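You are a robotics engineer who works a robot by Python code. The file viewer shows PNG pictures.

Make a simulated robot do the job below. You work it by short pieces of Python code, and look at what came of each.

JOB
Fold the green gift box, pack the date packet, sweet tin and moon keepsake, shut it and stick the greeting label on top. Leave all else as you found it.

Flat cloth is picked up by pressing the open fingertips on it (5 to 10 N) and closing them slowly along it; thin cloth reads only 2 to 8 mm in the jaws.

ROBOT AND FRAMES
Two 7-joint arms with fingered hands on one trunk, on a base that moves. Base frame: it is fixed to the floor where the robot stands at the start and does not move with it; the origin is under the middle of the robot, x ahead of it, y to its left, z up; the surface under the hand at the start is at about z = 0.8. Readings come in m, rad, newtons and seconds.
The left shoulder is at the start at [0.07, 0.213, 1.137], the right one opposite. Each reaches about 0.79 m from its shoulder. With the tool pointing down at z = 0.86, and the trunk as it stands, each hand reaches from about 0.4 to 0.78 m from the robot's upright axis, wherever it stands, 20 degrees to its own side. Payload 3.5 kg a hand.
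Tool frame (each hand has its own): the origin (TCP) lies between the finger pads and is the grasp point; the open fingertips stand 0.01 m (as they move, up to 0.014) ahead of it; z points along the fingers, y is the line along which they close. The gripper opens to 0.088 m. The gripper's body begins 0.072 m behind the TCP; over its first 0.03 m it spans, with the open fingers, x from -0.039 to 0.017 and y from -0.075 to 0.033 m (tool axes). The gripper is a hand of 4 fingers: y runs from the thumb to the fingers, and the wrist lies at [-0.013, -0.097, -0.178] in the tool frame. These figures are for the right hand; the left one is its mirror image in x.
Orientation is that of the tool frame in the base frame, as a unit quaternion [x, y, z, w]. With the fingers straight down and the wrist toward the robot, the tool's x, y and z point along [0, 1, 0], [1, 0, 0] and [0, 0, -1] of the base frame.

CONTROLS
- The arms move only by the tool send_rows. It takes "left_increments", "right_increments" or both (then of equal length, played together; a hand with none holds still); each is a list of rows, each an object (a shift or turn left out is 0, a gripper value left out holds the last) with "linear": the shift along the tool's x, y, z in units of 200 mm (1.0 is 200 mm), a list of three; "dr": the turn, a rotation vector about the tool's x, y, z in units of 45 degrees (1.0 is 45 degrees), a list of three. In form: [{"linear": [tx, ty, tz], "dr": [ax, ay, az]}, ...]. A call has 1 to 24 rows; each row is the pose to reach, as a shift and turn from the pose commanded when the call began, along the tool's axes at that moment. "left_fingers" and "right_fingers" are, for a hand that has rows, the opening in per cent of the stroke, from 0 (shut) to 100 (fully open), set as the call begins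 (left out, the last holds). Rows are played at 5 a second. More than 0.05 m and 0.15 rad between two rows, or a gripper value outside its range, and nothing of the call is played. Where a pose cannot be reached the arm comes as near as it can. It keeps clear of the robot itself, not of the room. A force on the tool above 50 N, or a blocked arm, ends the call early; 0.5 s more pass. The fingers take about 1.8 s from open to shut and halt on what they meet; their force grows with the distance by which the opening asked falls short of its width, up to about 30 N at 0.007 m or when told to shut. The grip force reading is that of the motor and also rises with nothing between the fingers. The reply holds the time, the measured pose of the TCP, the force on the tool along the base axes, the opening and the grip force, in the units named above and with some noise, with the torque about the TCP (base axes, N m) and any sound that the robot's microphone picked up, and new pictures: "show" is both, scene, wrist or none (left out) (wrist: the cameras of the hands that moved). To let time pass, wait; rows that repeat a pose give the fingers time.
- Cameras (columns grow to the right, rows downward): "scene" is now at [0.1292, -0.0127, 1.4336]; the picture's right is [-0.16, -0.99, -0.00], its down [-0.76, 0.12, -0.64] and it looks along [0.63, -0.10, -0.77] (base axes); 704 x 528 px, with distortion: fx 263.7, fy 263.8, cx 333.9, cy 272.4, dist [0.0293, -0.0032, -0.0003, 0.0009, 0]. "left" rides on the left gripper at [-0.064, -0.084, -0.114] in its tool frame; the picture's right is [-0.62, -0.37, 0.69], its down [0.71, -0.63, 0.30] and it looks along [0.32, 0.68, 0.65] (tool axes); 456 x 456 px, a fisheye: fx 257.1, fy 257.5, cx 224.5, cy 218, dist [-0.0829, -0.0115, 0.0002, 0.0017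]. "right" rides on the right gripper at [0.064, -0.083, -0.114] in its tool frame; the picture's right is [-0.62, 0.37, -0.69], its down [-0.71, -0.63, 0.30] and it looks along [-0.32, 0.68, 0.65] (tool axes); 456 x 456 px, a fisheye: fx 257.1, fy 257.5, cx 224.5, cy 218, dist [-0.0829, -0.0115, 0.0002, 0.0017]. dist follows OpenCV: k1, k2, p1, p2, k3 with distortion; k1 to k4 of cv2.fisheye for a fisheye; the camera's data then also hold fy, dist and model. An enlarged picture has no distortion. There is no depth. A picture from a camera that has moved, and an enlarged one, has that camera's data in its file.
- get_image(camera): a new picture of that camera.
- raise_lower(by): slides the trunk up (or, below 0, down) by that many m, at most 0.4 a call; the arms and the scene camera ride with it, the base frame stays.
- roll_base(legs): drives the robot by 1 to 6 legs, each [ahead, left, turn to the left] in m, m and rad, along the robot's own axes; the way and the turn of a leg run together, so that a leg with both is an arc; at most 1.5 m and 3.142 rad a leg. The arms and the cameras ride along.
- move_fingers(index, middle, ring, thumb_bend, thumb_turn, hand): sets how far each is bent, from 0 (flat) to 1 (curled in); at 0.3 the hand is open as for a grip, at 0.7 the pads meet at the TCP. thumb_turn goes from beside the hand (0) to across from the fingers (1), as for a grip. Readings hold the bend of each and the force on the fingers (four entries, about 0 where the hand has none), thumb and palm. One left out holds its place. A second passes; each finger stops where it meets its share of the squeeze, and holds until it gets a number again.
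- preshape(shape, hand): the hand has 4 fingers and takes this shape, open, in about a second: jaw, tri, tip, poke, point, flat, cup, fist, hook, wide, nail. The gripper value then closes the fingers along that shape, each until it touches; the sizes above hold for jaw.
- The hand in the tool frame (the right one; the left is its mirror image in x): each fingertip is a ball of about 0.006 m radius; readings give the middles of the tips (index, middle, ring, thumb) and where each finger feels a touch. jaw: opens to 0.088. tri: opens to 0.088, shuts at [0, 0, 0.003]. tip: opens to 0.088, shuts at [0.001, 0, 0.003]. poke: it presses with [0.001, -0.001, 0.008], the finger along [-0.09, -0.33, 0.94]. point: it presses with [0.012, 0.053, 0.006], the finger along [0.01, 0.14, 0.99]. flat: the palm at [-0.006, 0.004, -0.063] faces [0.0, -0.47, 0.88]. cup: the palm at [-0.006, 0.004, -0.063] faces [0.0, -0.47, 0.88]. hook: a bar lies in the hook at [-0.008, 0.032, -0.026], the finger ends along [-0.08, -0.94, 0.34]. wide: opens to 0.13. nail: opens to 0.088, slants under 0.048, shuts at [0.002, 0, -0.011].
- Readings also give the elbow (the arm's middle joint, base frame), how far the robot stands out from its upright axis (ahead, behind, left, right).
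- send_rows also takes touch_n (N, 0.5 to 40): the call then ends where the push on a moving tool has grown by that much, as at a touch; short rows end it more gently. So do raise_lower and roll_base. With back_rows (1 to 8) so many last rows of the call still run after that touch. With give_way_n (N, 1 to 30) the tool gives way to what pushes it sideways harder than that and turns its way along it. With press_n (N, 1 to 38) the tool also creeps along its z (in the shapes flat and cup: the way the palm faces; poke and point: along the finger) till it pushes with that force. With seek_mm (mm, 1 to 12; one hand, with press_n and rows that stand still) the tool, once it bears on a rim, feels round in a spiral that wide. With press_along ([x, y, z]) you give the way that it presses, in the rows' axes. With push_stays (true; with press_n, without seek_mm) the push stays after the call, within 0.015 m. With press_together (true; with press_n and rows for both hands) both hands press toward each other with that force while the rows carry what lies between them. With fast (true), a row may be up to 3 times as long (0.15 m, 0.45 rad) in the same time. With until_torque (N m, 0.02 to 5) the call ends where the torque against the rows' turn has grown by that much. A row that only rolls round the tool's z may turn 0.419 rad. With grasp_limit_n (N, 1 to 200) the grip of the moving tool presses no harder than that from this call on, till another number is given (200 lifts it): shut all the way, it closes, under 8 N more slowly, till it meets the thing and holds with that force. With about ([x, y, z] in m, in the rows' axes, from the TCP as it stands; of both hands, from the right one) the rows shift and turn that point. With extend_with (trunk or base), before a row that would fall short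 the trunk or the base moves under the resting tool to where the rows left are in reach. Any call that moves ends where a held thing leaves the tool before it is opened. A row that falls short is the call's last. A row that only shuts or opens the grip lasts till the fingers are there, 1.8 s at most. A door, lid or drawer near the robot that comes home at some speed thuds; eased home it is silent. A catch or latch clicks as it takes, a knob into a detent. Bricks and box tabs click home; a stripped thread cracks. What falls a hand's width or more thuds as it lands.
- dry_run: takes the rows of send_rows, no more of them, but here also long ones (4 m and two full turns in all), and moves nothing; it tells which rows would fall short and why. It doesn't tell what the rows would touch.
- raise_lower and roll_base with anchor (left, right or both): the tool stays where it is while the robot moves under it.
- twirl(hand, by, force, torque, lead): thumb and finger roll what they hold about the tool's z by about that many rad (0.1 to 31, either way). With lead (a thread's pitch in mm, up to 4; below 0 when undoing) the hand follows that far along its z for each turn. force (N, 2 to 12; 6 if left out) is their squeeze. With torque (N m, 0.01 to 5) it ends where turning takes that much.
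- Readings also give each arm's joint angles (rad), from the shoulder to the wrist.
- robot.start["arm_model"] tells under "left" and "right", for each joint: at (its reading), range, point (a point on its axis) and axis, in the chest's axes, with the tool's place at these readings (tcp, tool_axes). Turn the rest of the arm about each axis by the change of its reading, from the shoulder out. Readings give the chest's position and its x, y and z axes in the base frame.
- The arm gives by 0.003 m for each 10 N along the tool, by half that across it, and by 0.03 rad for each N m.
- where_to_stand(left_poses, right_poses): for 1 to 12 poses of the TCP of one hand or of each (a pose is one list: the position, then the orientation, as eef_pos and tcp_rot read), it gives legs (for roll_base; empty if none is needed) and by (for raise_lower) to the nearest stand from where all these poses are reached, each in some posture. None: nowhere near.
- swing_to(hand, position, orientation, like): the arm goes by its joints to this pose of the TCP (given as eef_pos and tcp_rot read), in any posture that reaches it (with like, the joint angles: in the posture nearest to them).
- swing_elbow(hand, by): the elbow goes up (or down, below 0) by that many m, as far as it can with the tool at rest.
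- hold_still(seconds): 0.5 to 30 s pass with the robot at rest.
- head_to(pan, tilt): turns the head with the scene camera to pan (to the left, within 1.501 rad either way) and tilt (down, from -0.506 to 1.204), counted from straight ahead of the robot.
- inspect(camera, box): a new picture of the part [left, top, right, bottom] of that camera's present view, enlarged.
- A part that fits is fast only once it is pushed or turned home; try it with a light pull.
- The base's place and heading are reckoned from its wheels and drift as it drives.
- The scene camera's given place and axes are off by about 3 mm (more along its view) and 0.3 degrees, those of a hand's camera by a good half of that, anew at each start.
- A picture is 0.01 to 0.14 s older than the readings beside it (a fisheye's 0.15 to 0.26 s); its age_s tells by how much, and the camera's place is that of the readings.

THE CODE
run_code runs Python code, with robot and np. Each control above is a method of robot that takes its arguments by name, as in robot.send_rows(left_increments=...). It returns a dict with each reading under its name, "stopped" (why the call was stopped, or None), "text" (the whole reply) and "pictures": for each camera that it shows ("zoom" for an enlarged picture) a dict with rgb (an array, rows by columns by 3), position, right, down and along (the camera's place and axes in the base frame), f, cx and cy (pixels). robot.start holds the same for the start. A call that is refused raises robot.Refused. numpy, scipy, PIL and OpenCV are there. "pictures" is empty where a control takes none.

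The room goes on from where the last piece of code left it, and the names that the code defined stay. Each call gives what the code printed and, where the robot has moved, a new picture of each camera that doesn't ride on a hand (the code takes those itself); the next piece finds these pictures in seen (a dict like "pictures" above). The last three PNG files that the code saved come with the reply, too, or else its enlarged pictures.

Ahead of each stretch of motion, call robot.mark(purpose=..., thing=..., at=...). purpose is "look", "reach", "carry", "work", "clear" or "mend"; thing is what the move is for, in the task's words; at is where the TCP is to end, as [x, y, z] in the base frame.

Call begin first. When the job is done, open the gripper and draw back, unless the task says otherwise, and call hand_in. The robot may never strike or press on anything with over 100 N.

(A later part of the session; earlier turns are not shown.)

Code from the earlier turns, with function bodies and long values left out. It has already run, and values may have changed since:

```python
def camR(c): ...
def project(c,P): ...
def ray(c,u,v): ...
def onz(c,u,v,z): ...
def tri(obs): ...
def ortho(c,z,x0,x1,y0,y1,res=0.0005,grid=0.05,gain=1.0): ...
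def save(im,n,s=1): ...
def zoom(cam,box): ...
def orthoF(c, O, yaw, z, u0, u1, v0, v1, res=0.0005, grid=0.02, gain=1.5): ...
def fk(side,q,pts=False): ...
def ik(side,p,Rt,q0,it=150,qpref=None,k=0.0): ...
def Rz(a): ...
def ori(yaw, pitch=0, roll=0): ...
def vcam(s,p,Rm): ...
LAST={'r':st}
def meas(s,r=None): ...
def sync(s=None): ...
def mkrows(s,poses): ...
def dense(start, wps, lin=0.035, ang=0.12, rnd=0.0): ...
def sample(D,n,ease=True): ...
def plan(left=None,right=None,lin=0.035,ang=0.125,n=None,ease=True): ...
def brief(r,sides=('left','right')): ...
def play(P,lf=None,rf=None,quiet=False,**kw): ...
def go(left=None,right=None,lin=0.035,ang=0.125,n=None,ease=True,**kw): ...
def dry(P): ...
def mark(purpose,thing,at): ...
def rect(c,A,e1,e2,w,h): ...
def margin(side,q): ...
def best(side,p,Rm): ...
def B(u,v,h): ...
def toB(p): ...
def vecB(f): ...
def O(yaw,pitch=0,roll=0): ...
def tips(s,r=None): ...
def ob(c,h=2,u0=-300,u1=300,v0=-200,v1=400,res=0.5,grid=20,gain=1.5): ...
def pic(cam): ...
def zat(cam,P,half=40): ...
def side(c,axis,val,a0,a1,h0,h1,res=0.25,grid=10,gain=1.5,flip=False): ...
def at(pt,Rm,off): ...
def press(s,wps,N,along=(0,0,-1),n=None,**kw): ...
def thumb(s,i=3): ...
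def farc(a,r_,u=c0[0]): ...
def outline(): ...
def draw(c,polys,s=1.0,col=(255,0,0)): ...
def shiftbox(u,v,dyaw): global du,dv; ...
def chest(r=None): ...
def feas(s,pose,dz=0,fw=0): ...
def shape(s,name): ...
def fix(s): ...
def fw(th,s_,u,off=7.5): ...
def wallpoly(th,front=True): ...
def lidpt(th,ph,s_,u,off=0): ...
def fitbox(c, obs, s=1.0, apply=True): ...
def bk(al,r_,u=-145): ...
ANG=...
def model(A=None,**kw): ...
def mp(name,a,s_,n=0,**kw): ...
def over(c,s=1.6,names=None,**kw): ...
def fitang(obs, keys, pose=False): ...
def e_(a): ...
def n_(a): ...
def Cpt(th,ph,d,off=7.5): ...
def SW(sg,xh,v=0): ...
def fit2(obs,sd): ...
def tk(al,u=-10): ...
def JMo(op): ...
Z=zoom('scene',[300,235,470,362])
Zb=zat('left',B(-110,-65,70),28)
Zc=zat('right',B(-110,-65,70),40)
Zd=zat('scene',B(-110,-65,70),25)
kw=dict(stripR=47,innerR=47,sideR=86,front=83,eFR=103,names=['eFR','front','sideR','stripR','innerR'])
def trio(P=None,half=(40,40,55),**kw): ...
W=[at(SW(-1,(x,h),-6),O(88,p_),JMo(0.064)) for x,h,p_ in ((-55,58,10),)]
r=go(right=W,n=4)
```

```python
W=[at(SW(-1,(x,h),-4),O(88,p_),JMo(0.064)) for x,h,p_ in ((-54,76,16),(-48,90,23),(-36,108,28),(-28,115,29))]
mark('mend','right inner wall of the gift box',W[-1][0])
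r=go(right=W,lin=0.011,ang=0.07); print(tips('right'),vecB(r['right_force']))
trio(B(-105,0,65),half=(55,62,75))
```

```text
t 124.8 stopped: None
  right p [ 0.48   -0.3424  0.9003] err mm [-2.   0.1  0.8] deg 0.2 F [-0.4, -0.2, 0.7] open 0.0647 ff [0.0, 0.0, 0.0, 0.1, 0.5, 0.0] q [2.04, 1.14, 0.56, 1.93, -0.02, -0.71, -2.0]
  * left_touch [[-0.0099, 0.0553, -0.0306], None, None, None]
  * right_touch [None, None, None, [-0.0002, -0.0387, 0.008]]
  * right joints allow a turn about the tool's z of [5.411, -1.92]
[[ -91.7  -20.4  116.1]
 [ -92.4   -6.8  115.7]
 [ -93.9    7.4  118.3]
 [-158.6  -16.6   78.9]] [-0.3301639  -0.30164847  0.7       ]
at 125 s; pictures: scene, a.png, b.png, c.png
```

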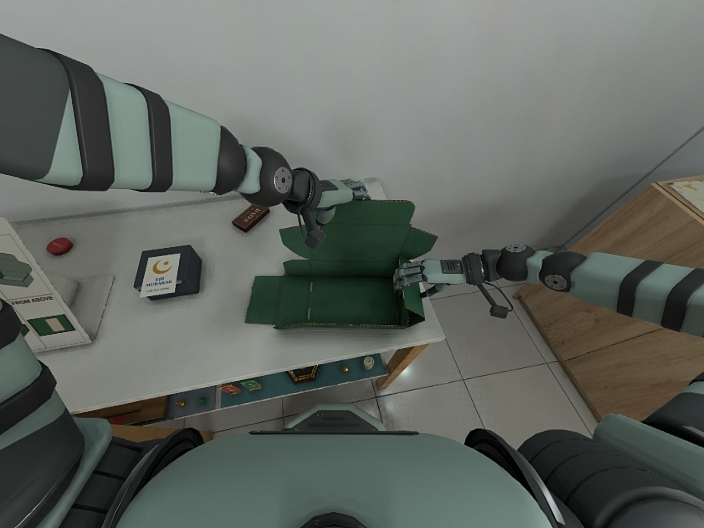

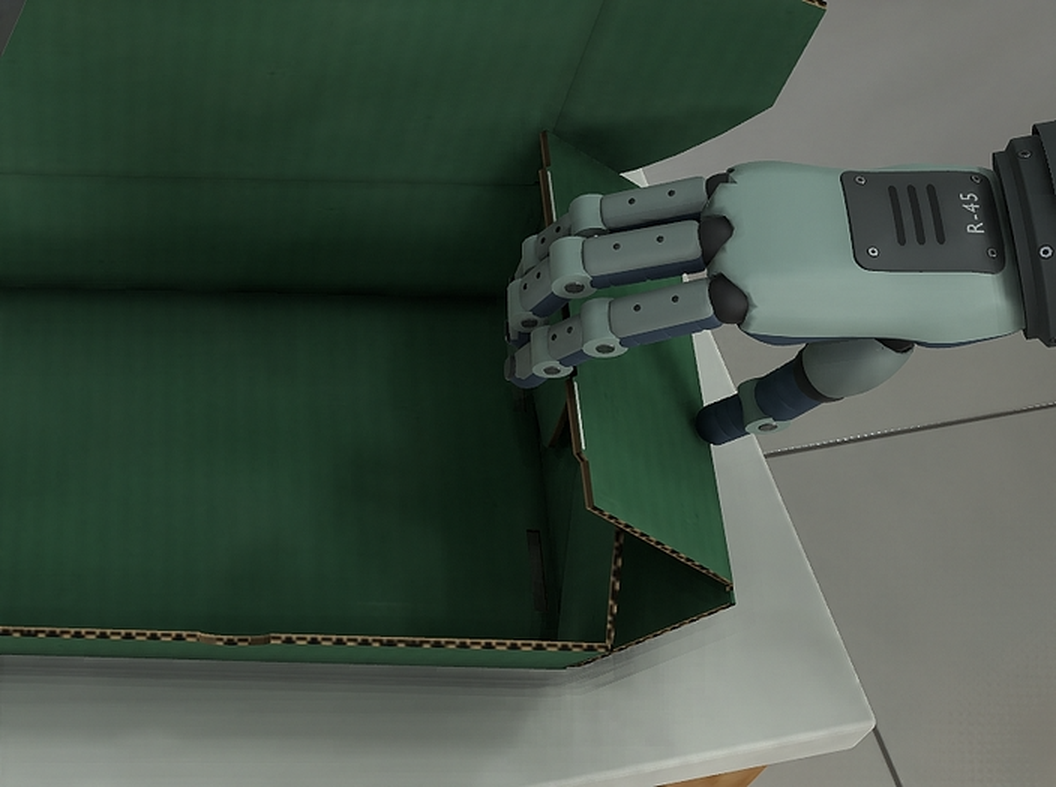

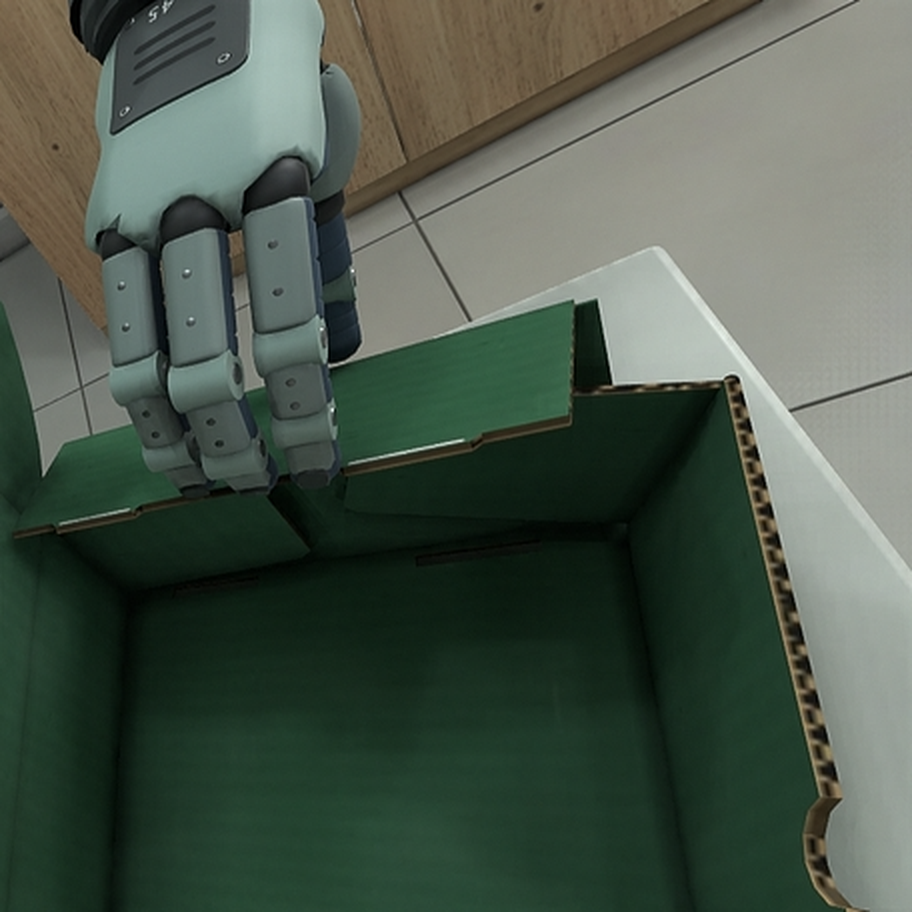

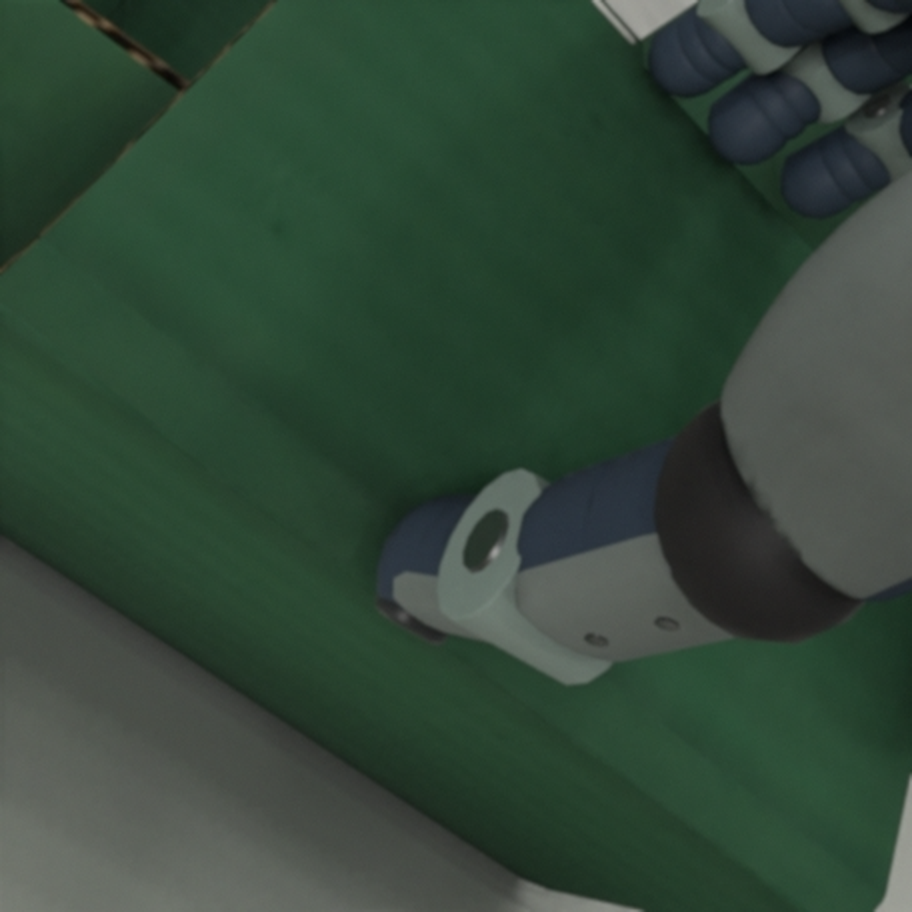

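```python
Z=zoom('scene',[235,200,475,380]); 
kw=dict(sideR=63,stripR=48,innerR=30,front=76,eFR=83,eBR=80,back=86)
save(over(Z,**kw),'a.png'); save(over(zat('scene',B(-125,-20,70),40),**kw),'b.png'); save(over(zat('left',B(-125,0,65),62),2,**kw),'c.png')
print(mp('innerR',0,70,**kw),mp('innerR',0,0,**kw))
```

```text
[-94.87414558   0.         118.06454705] [-149.27436288    0.           74.01211968]
at 125 s; pictures: a.png, b.png, c.png
```

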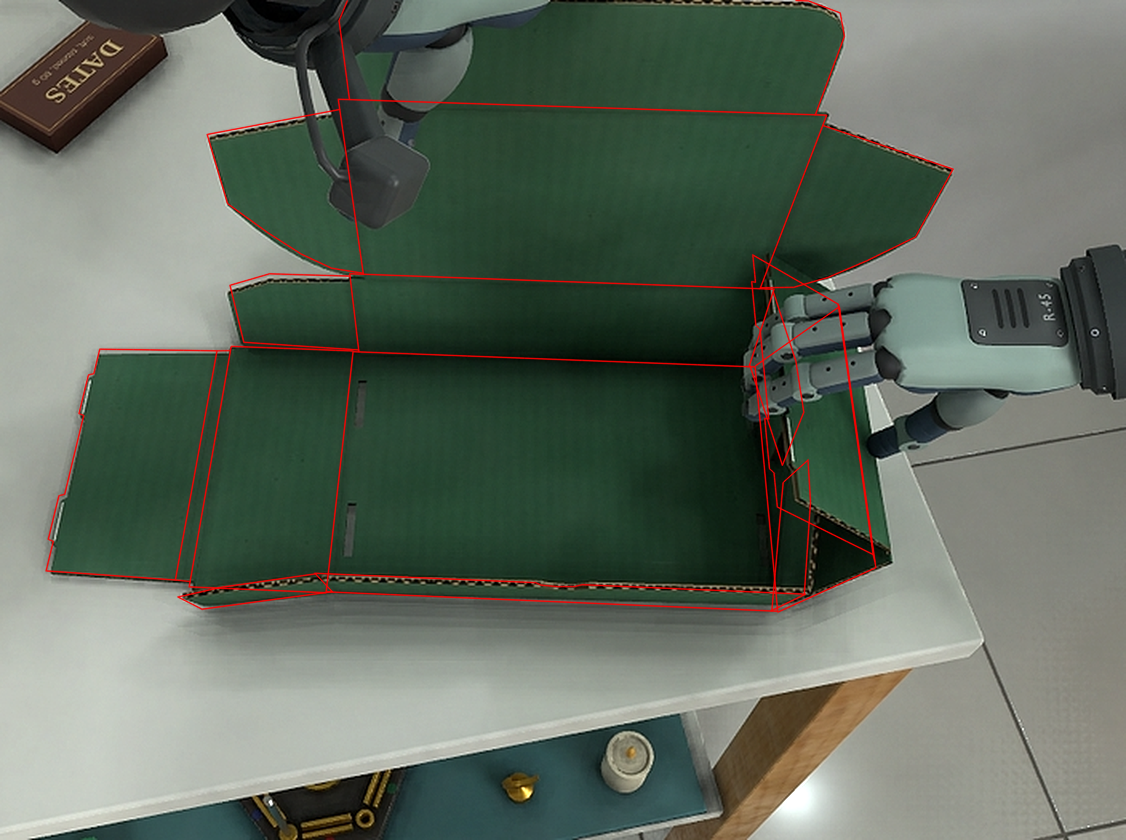

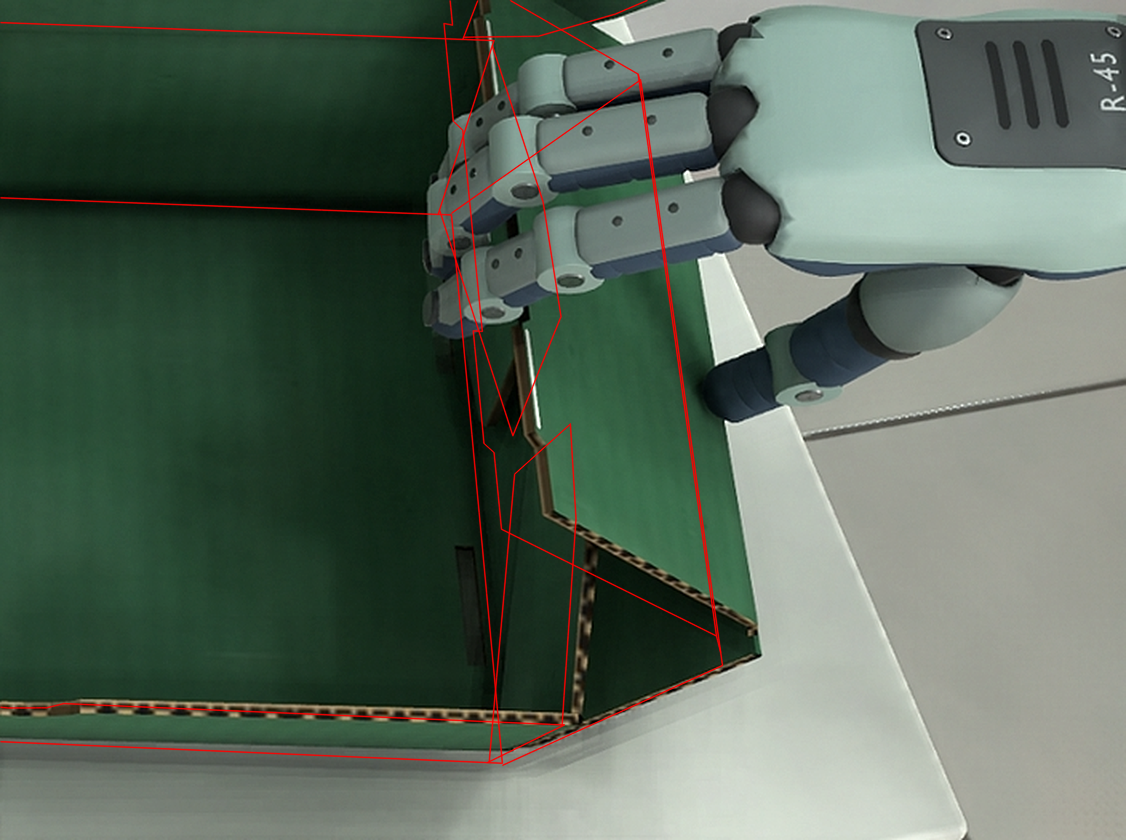

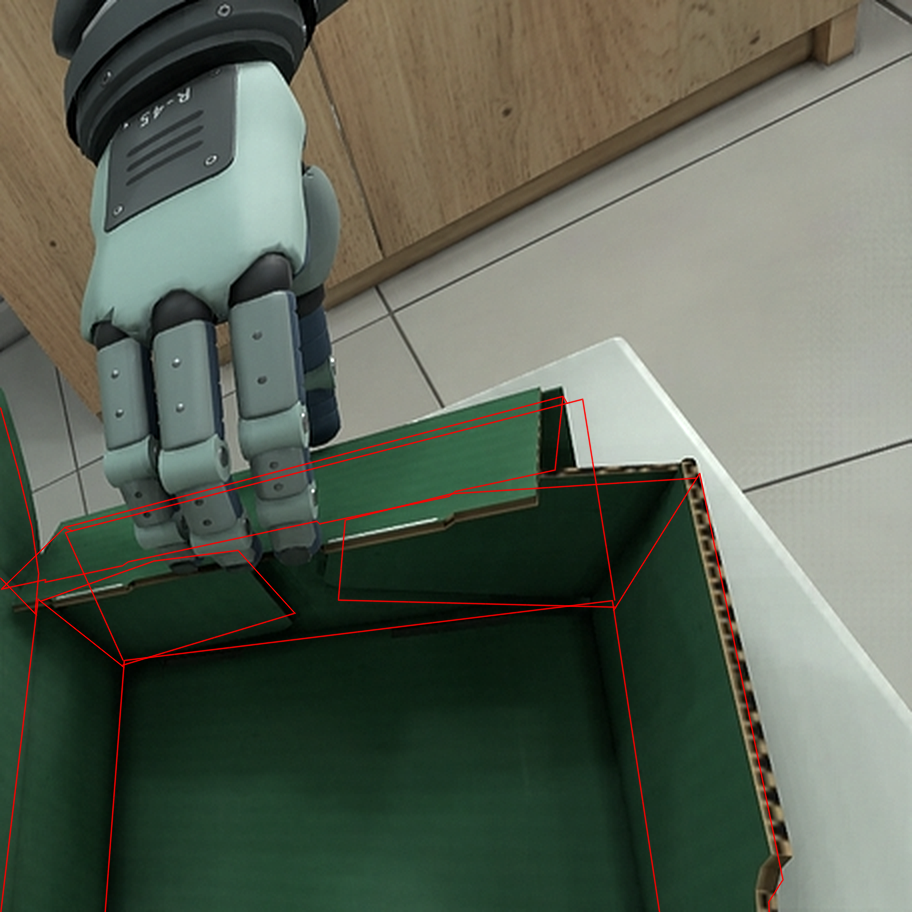

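```python
Zb=zat('scene',B(-125,-20,70),40); Zc=zat('left',B(-125,0,65),62)
ANG.update(kw)
fitang([(Z,1.6,361,404,'base',112.3,39),(Z,1.6,350,530,'base',112.3,-39),(Zb,1.6,470,605,'base',-112.3,-39),(Z,1.6,52,571,'innerL',-70,70),(Z,1.6,99,350,'innerL',70,70),
 (Zb,1.6,548,513,'innerR',-70,70),(Zc,2,538,497,'innerR',-70,70),(Zb,1.6,760,655,'sideR',-75.5,73),(Zc,2,563,390,'sideR',-75.5,73),(Zb,1.6,752,630,'innerR',-72,0),(Zb,1.6,575,717,'front',-115.5,73),(Zc,2,689,465,'front',-115.5,73)],['sideR','stripR','innerR','front'],pose=True)
print(mp('innerR',0,70),mp('innerR',0,0),tips('right'))
```

```text
{'sideR': 56.6, 'stripR': 53.8, 'innerR': 37.5, 'front': 74.2} pose [-1.78  2.32  0.67] res mm [-0.2, -0.6, -0.4, -1.4, -0.3, -0.2, -1.0, 0.6, 1.0, -0.0, -7.7, 5.0, -0.3, -5.6, -0.2, 0.2, -2.0, -1.4, 0.4, -0.8, 0.3, 0.6, -0.2, 0.7]
{'O': array([ 0.54193619, -0.23265492]), 'yaw': np.float64(-20.353913661070816), 'z': 0.8}
[-97.09798315   0.         107.1400505 ] [-156.39651765    0.           69.94214993] [[ -89.7  -23.8  116.1]
 [ -90.5  -10.2  115.7]
 [ -92.2    4.   118.3]
 [-156.6  -20.7   78.9]]
at 125 s; pictures: 263_zoom.png, 265_zoom.png
```

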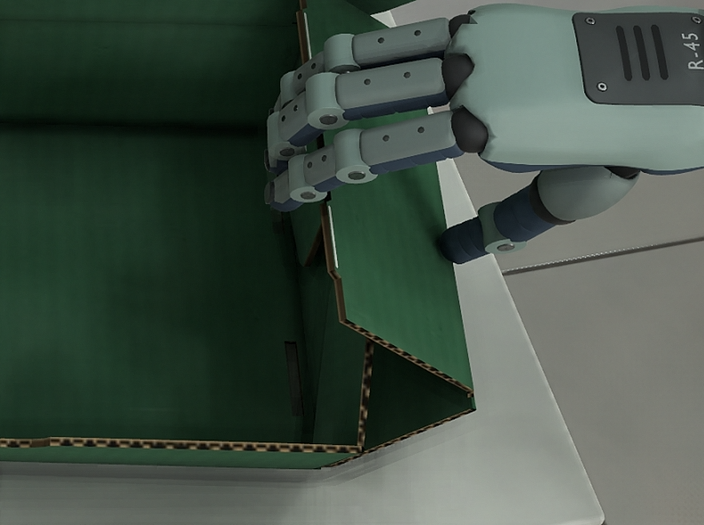

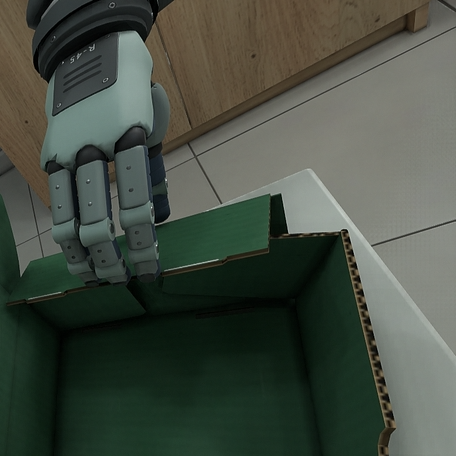

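```python
def T2(*obs):
    P,e=tri([(c,(x+.5)/s-.5,(y+.5)/s-.5) for c,s,x,y in obs]); return toB(P).round(1),e
print('inner corner',T2((Zb,1.6,548,513),(Zc,2,538,499)))
print('outer corner',T2((Zb,1.6,760,655),(Zc,2,563,389)))
print('hinge2',T2((Zb,1.6,753,628),(Zc,2,541,389)))
print('front corner',T2((Zb,1.6,577,717),(Zc,2,689,465)))
save(over(Zb),'a.png'); save(over(Zc,2),'b.png')
```

```text
inner corner (array([-102. ,  -66.1,  100.7]), [0.0059, 0.0059])
outer corner (array([-158.8,  -75.8,   62.2]), [0.0007, 0.0007])
hinge2 (array([-156.6,  -71.8,   67.7]), [0.0005, 0.0005])
front corner (array([-115.2,  -94.9,   73. ]), [0.0001, 0.0001])
at 125 s; pictures: a.png, b.png
```

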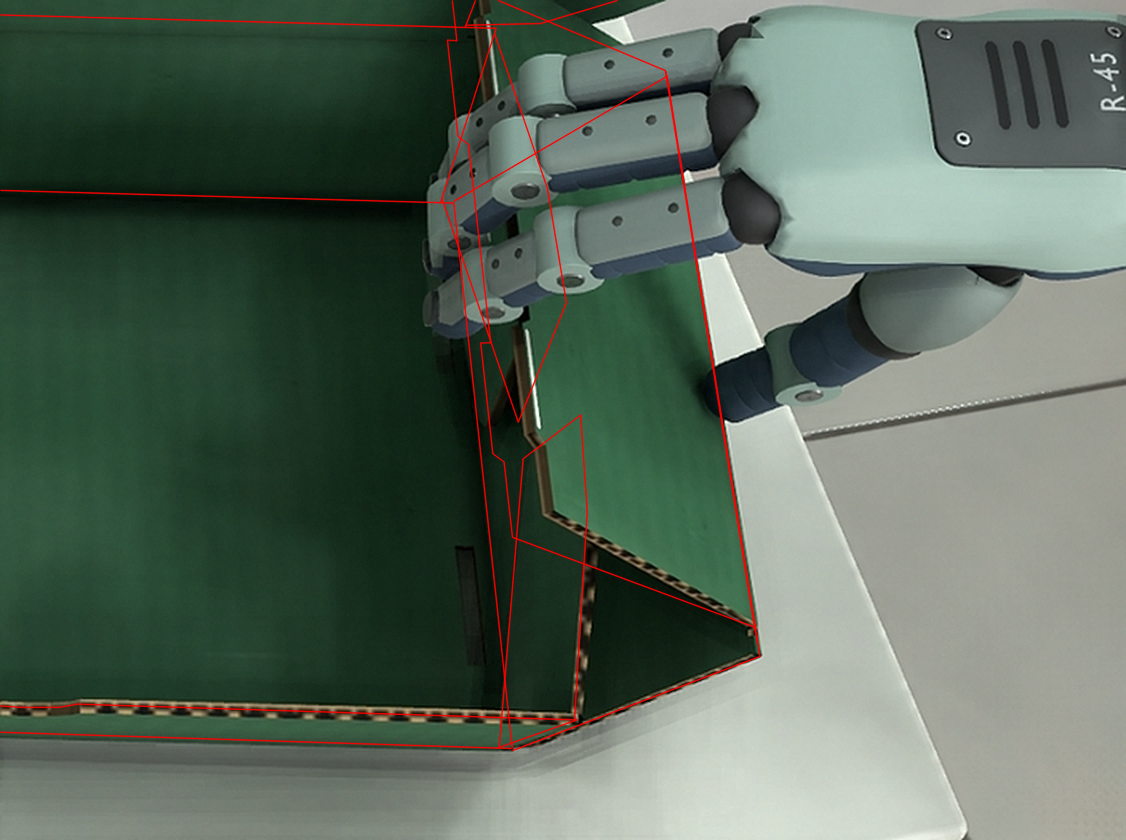

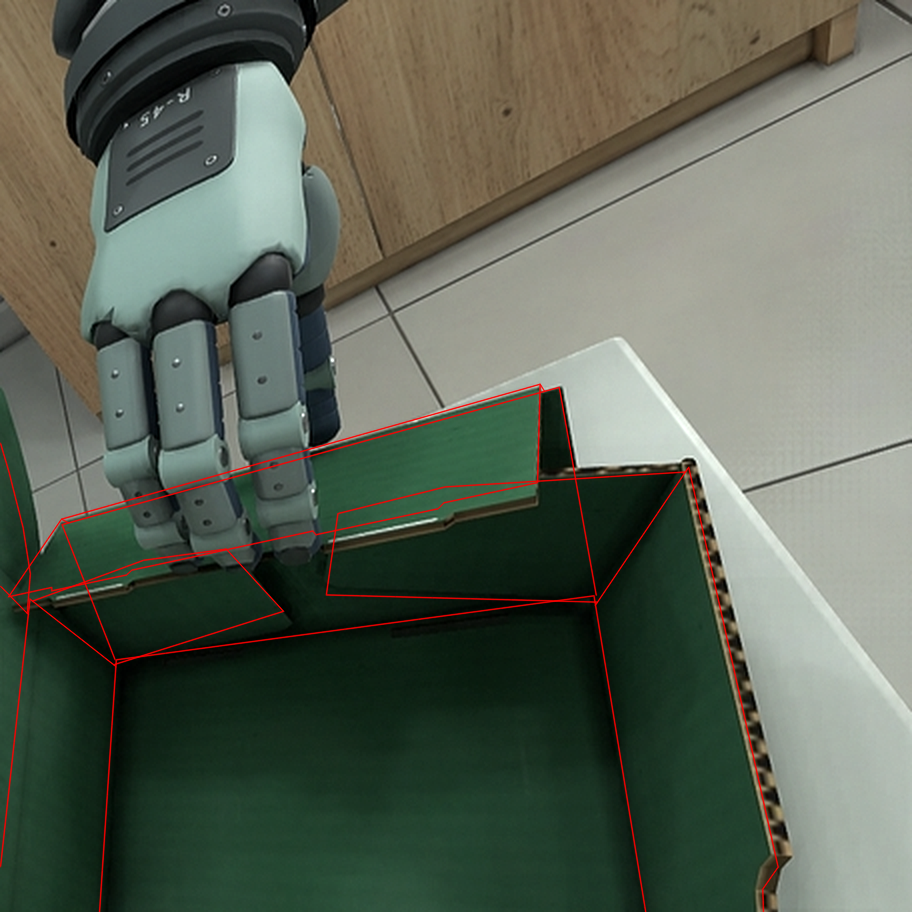

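```python
r=robot.hold_still(seconds=0.5); LAST['r']=r; brief(r); print(tips('right'))
Zb=zat('scene',B(-125,-20,70),40); Zc=zat('left',B(-125,0,65),62)
save(over(Zb),'a.png'); save(over(Zc,2),'b.png'); save(pic('right'),'c.png',2)
```

```text
t 125.4 stopped: None
  left p [ 0.5883 -0.2088  1.0461] err mm [-0.4 -0.1 -1.1] deg 0.3 F [0.5, -0.2, -0.2] open 0.13 ff [0.4, 0.1, 0.1, 0.0, 0.0, 0.0] q [2.78, -0.06, 0.31, 2.04, -0.32, -0.03, -0.41]
  right p [ 0.48   -0.3426  0.9003] err mm [-2.  -0.1  0.8] deg 0.4 F [0.2, 0.2, -0.5] open 0.0647 ff [0.0, 0.0, 0.0, 0.0, 0.4, 0.0] q [2.04, 1.14, 0.56, 1.93, -0.02, -0.71, -2.0]
  * left_mean force [0.45, 0.15, 0.24]
  * left_touch [[-0.0097, 0.0555, -0.0309], None, None, None]
  * right_mean force [-0.42, -0.32, 0.34]
  * right_touch [None, None, None, [-0.0003, -0.0379, 0.0076]]
[[ -89.8  -23.7  116. ]
 [ -90.6  -10.1  115.5]
 [ -92.3    4.1  118.1]
 [-156.9  -20.6   79.1]]
at 125 s; pictures: scene, a.png, b.png, c.png
```

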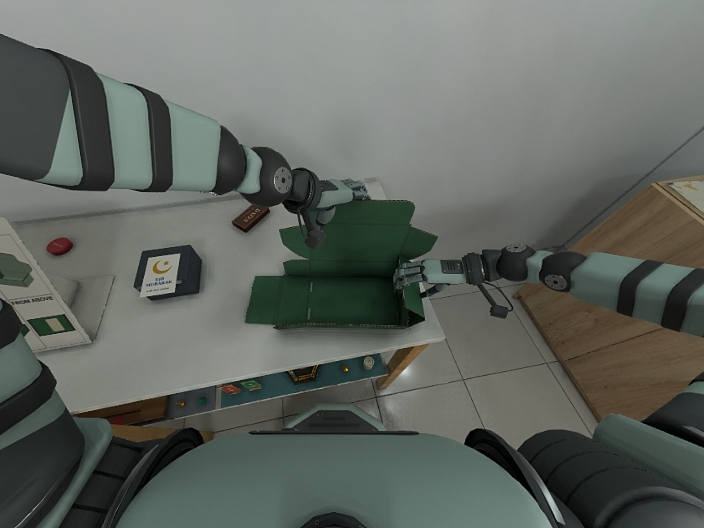

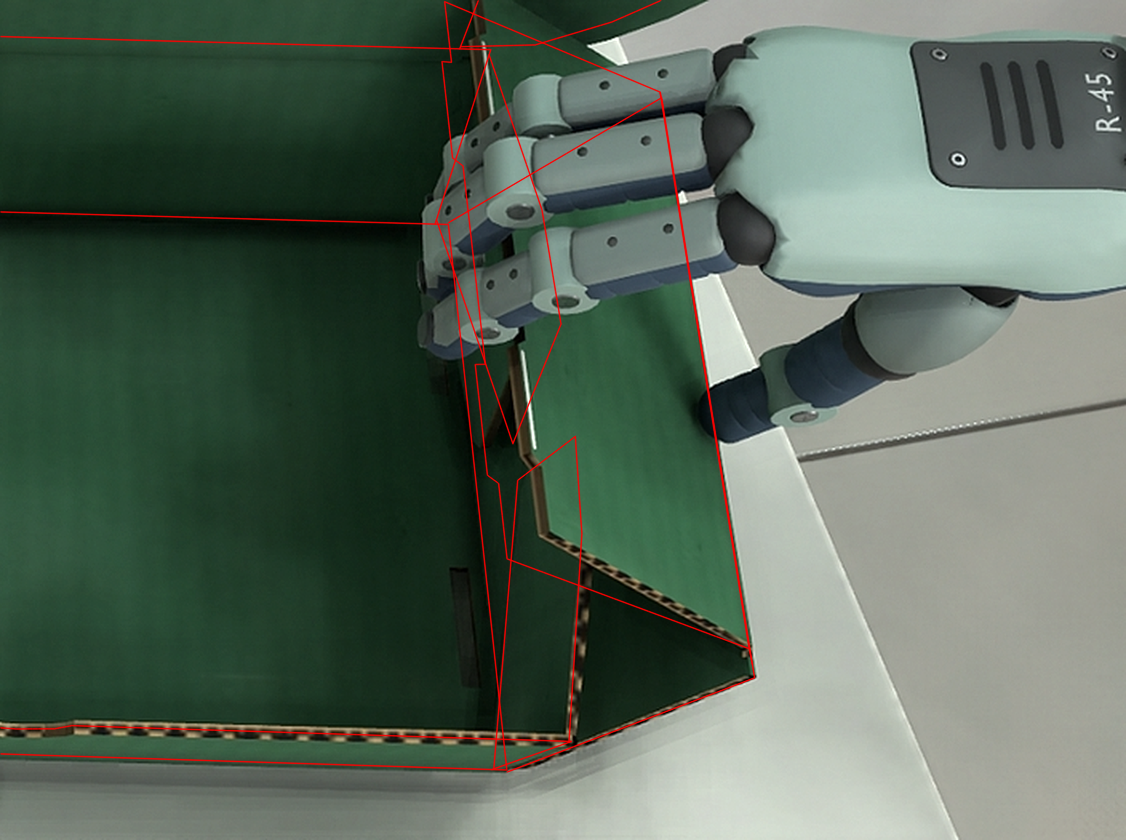

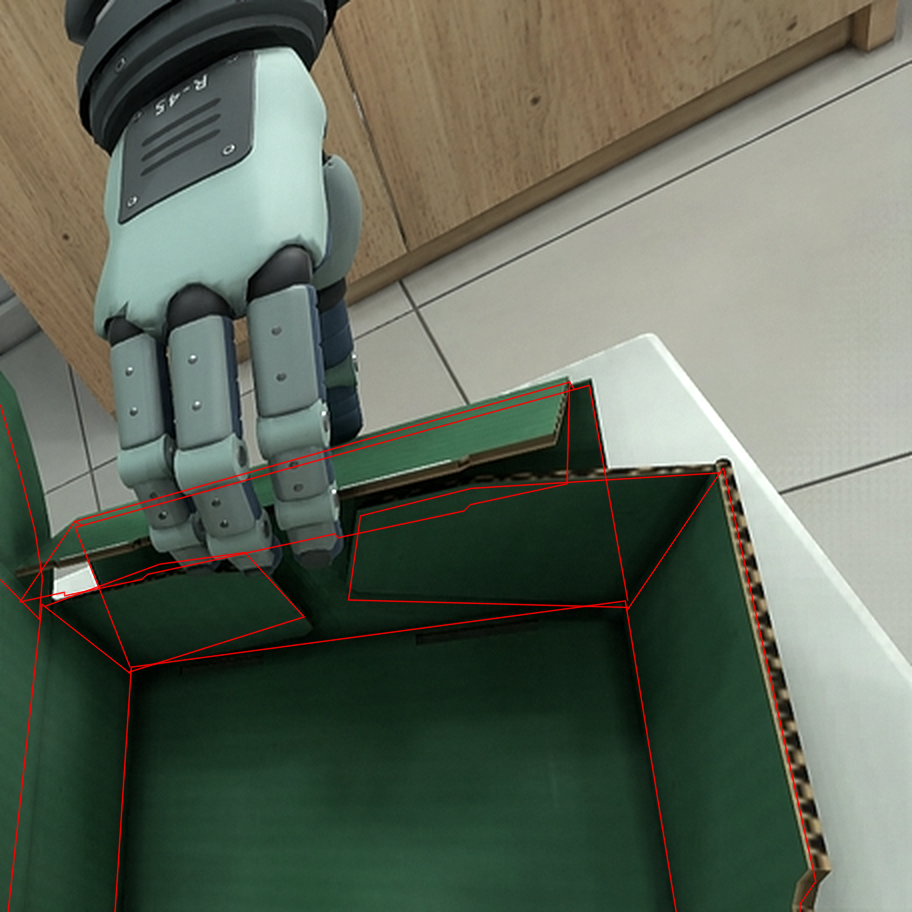

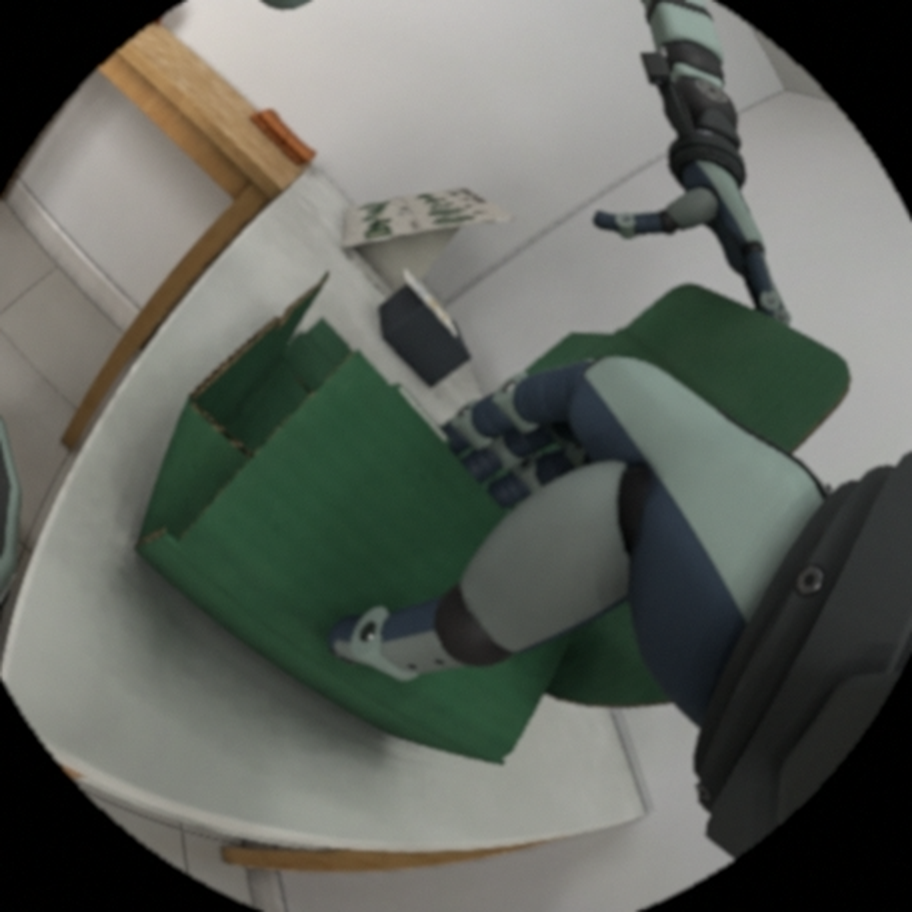

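```python
trio(B(-125,0,80),half=(60,110,120))
print(tips('right'))
print(LAST['r']['text'])
```

```text
[[ -89.8  -23.7  116. ]
 [ -90.6  -10.1  115.5]
 [ -92.3    4.1  118.1]
 [-156.9  -20.6   79.1]]
t: 125.4
left_eef_pos: [0.5883, -0.2088, 1.0461]
left_tcp_rot: [0.976, 0.205, 0.014, 0.069]
left_force: [0.5, -0.2, -0.2]
left_mean force: [0.45, 0.15, 0.24]
left_ft_torque: [-0.01, 0.04, 0.03]
left_opening: 0.13
left_gripper_force: 0.1
left_shape: wide
left_bend: [0.13, 0.15, 0.12, 0.0, 1.0]
left_finger forces: [0.4, 0.1, 0.1, 0.0, 0.0, 0.0]
left_fingertips: [[-0.0056, 0.0714, -0.0126], [0.009, 0.0701, -0.0109], [0.0222, 0.0704, -0.0149], [0.0003, -0.0704, -0.0131]]
left_touch: [[-0.0097, 0.0555, -0.0309], -, -, -]
left_joint angles: [2.782, -0.063, 0.311, 2.04, -0.321, -0.033, -0.41]
left_elbow: [0.3941, 0.0621, 1.4049]
right_eef_pos: [0.48, -0.3426, 0.9003]
right_tcp_rot: [0.192, 0.95, 0.242, 0.049]
right_force: [0.2, 0.2, -0.5]
right_mean force: [-0.42, -0.32, 0.34]
right_ft_torque: [-0.01, 0.0, -0.02]
right_opening: 0.0647
right_gripper_force: 0.1
right_shape: jaw
right_bend: [0.41, 0.41, 0.41, 0.4, 0.99]
right_finger forces: [0.0, 0.0, 0.0, 0.0, 0.4, 0.0]
right_fingertips: [[0.0054, 0.0379, 0.0028], [-0.0082, 0.0375, 0.0031], [-0.0225, 0.0378, 0.0003], [-0.0006, -0.0385, 0.0032]]
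right_touch: [-, -, -, [-0.0003, -0.0379, 0.0076]]
right_joint angles: [2.04, 1.143, 0.555, 1.93, -0.019, -0.71, -1.998]
right_elbow: [0.1891, -0.5657, 1.1797]
trunk travel left (down, up): [-0.701, 0.139]
robot x, y, heading: [0.1446, -0.0489, -0.325]
stands out: [0.543, 0.265, 0.268, 0.552]
chest position: [0.1485, -0.0507, 1.1383]
chest axes: [[0.9483, -0.3174, -0.0026], [0.3174, 0.9483, 0.0014], [0.0021, -0.0022, 1.0]]
head pan, tilt: [0.002, 1.002]
at 125 s; pictures: a.png, b.png, c.png
```

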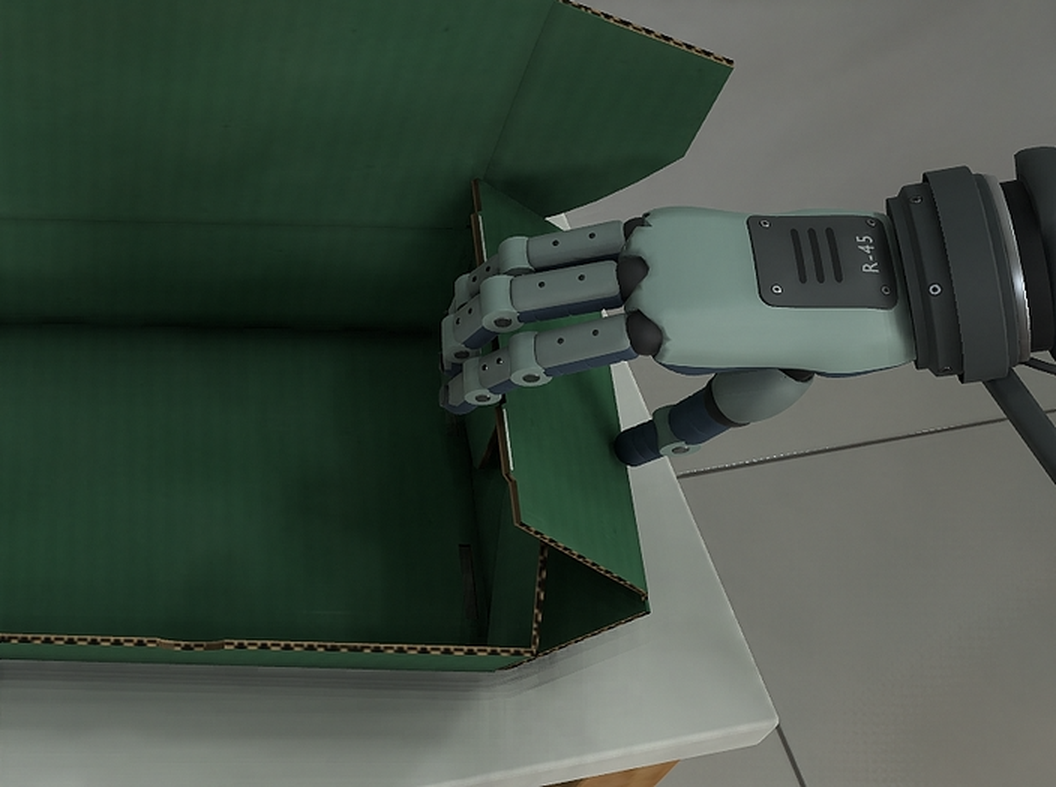

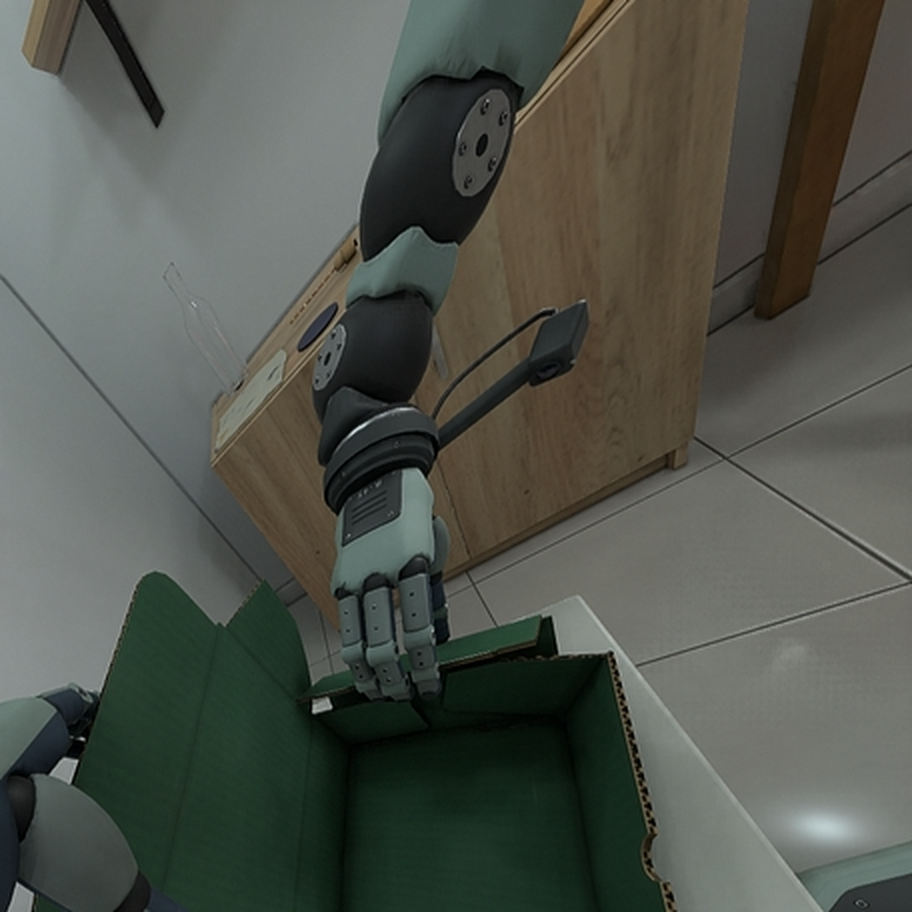

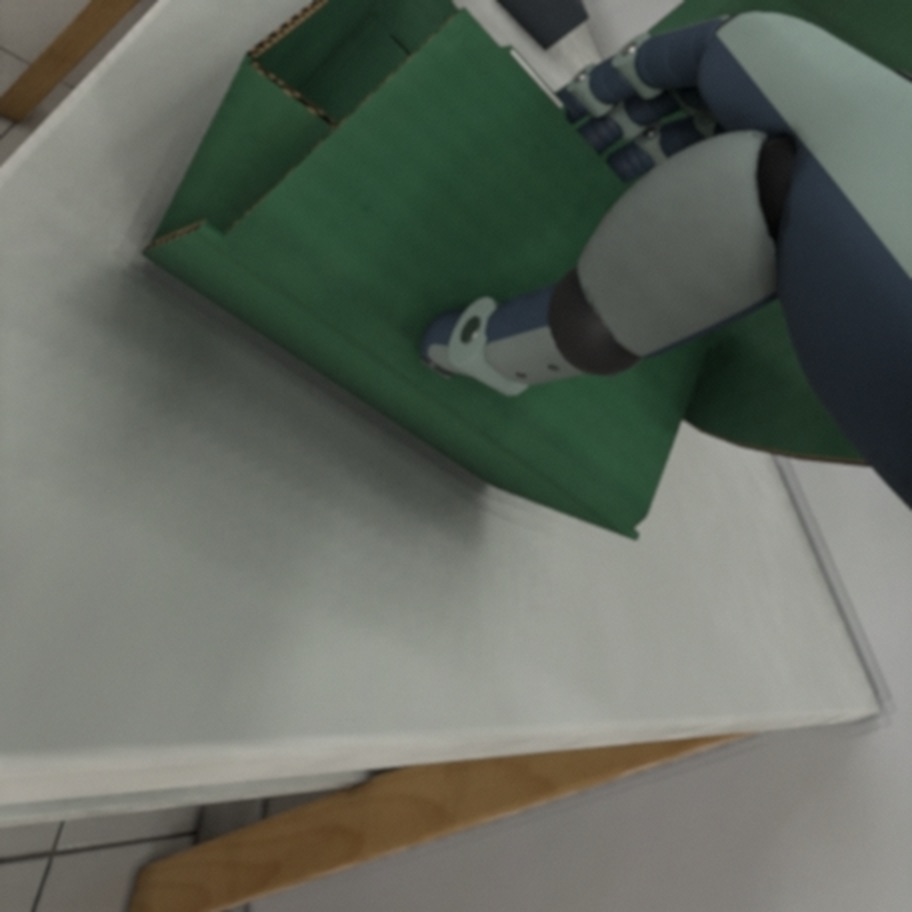

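```python
P0=B(-125,0,80)
ca=zat('scene',P0,60); cb=zat('left',P0,110); cc=zat('right',P0,120)
obs=[(ca,1.5,517,524,'innerR',-70,70),(ca,1.5,647,597,'innerR',-72,0),(ca,1.5,650,612,'sideR',-75.5,73),(ca,1.5,474,180,'innerR',70,70),
     (ca,1.5,535,653,'front',-115.5,73),(cc,2,463,12,'innerR',-70,70),(cc,2,222,232,'innerR',-72,0),(cc,2,146,250,'sideR',-75.5,73),(cc,2,638,538,'sideR',75.5,73),(cc,2,250,52,'front',-115.5,73),
     (cb,2,612,657,'front',-115.5,73),(cb,2,548,617,'innerR',-70,70)]
fitang(obs,['sideR','stripR','innerR','front'])
save(over(ca,1.5),'a.png',1); save(over(cb,2),'b.png',1); save(over(cc,2),'c.png',1)
```

```text
{'sideR': 54.5, 'stripR': 65.6, 'innerR': 13.5, 'front': 73.7} pose [] res mm [7.7, 0.4, 0.0, 0.3, 1.7, 1.3, 7.9, -2.6, -0.0, 0.7, 0.1, -0.9, 3.8, -1.8, 10.6, -1.3, -1.6, 6.5, 0.6, 0.3, -0.2, -2.1, -10.4, 12.2]
at 125 s; pictures: a.png, b.png, c.png
```

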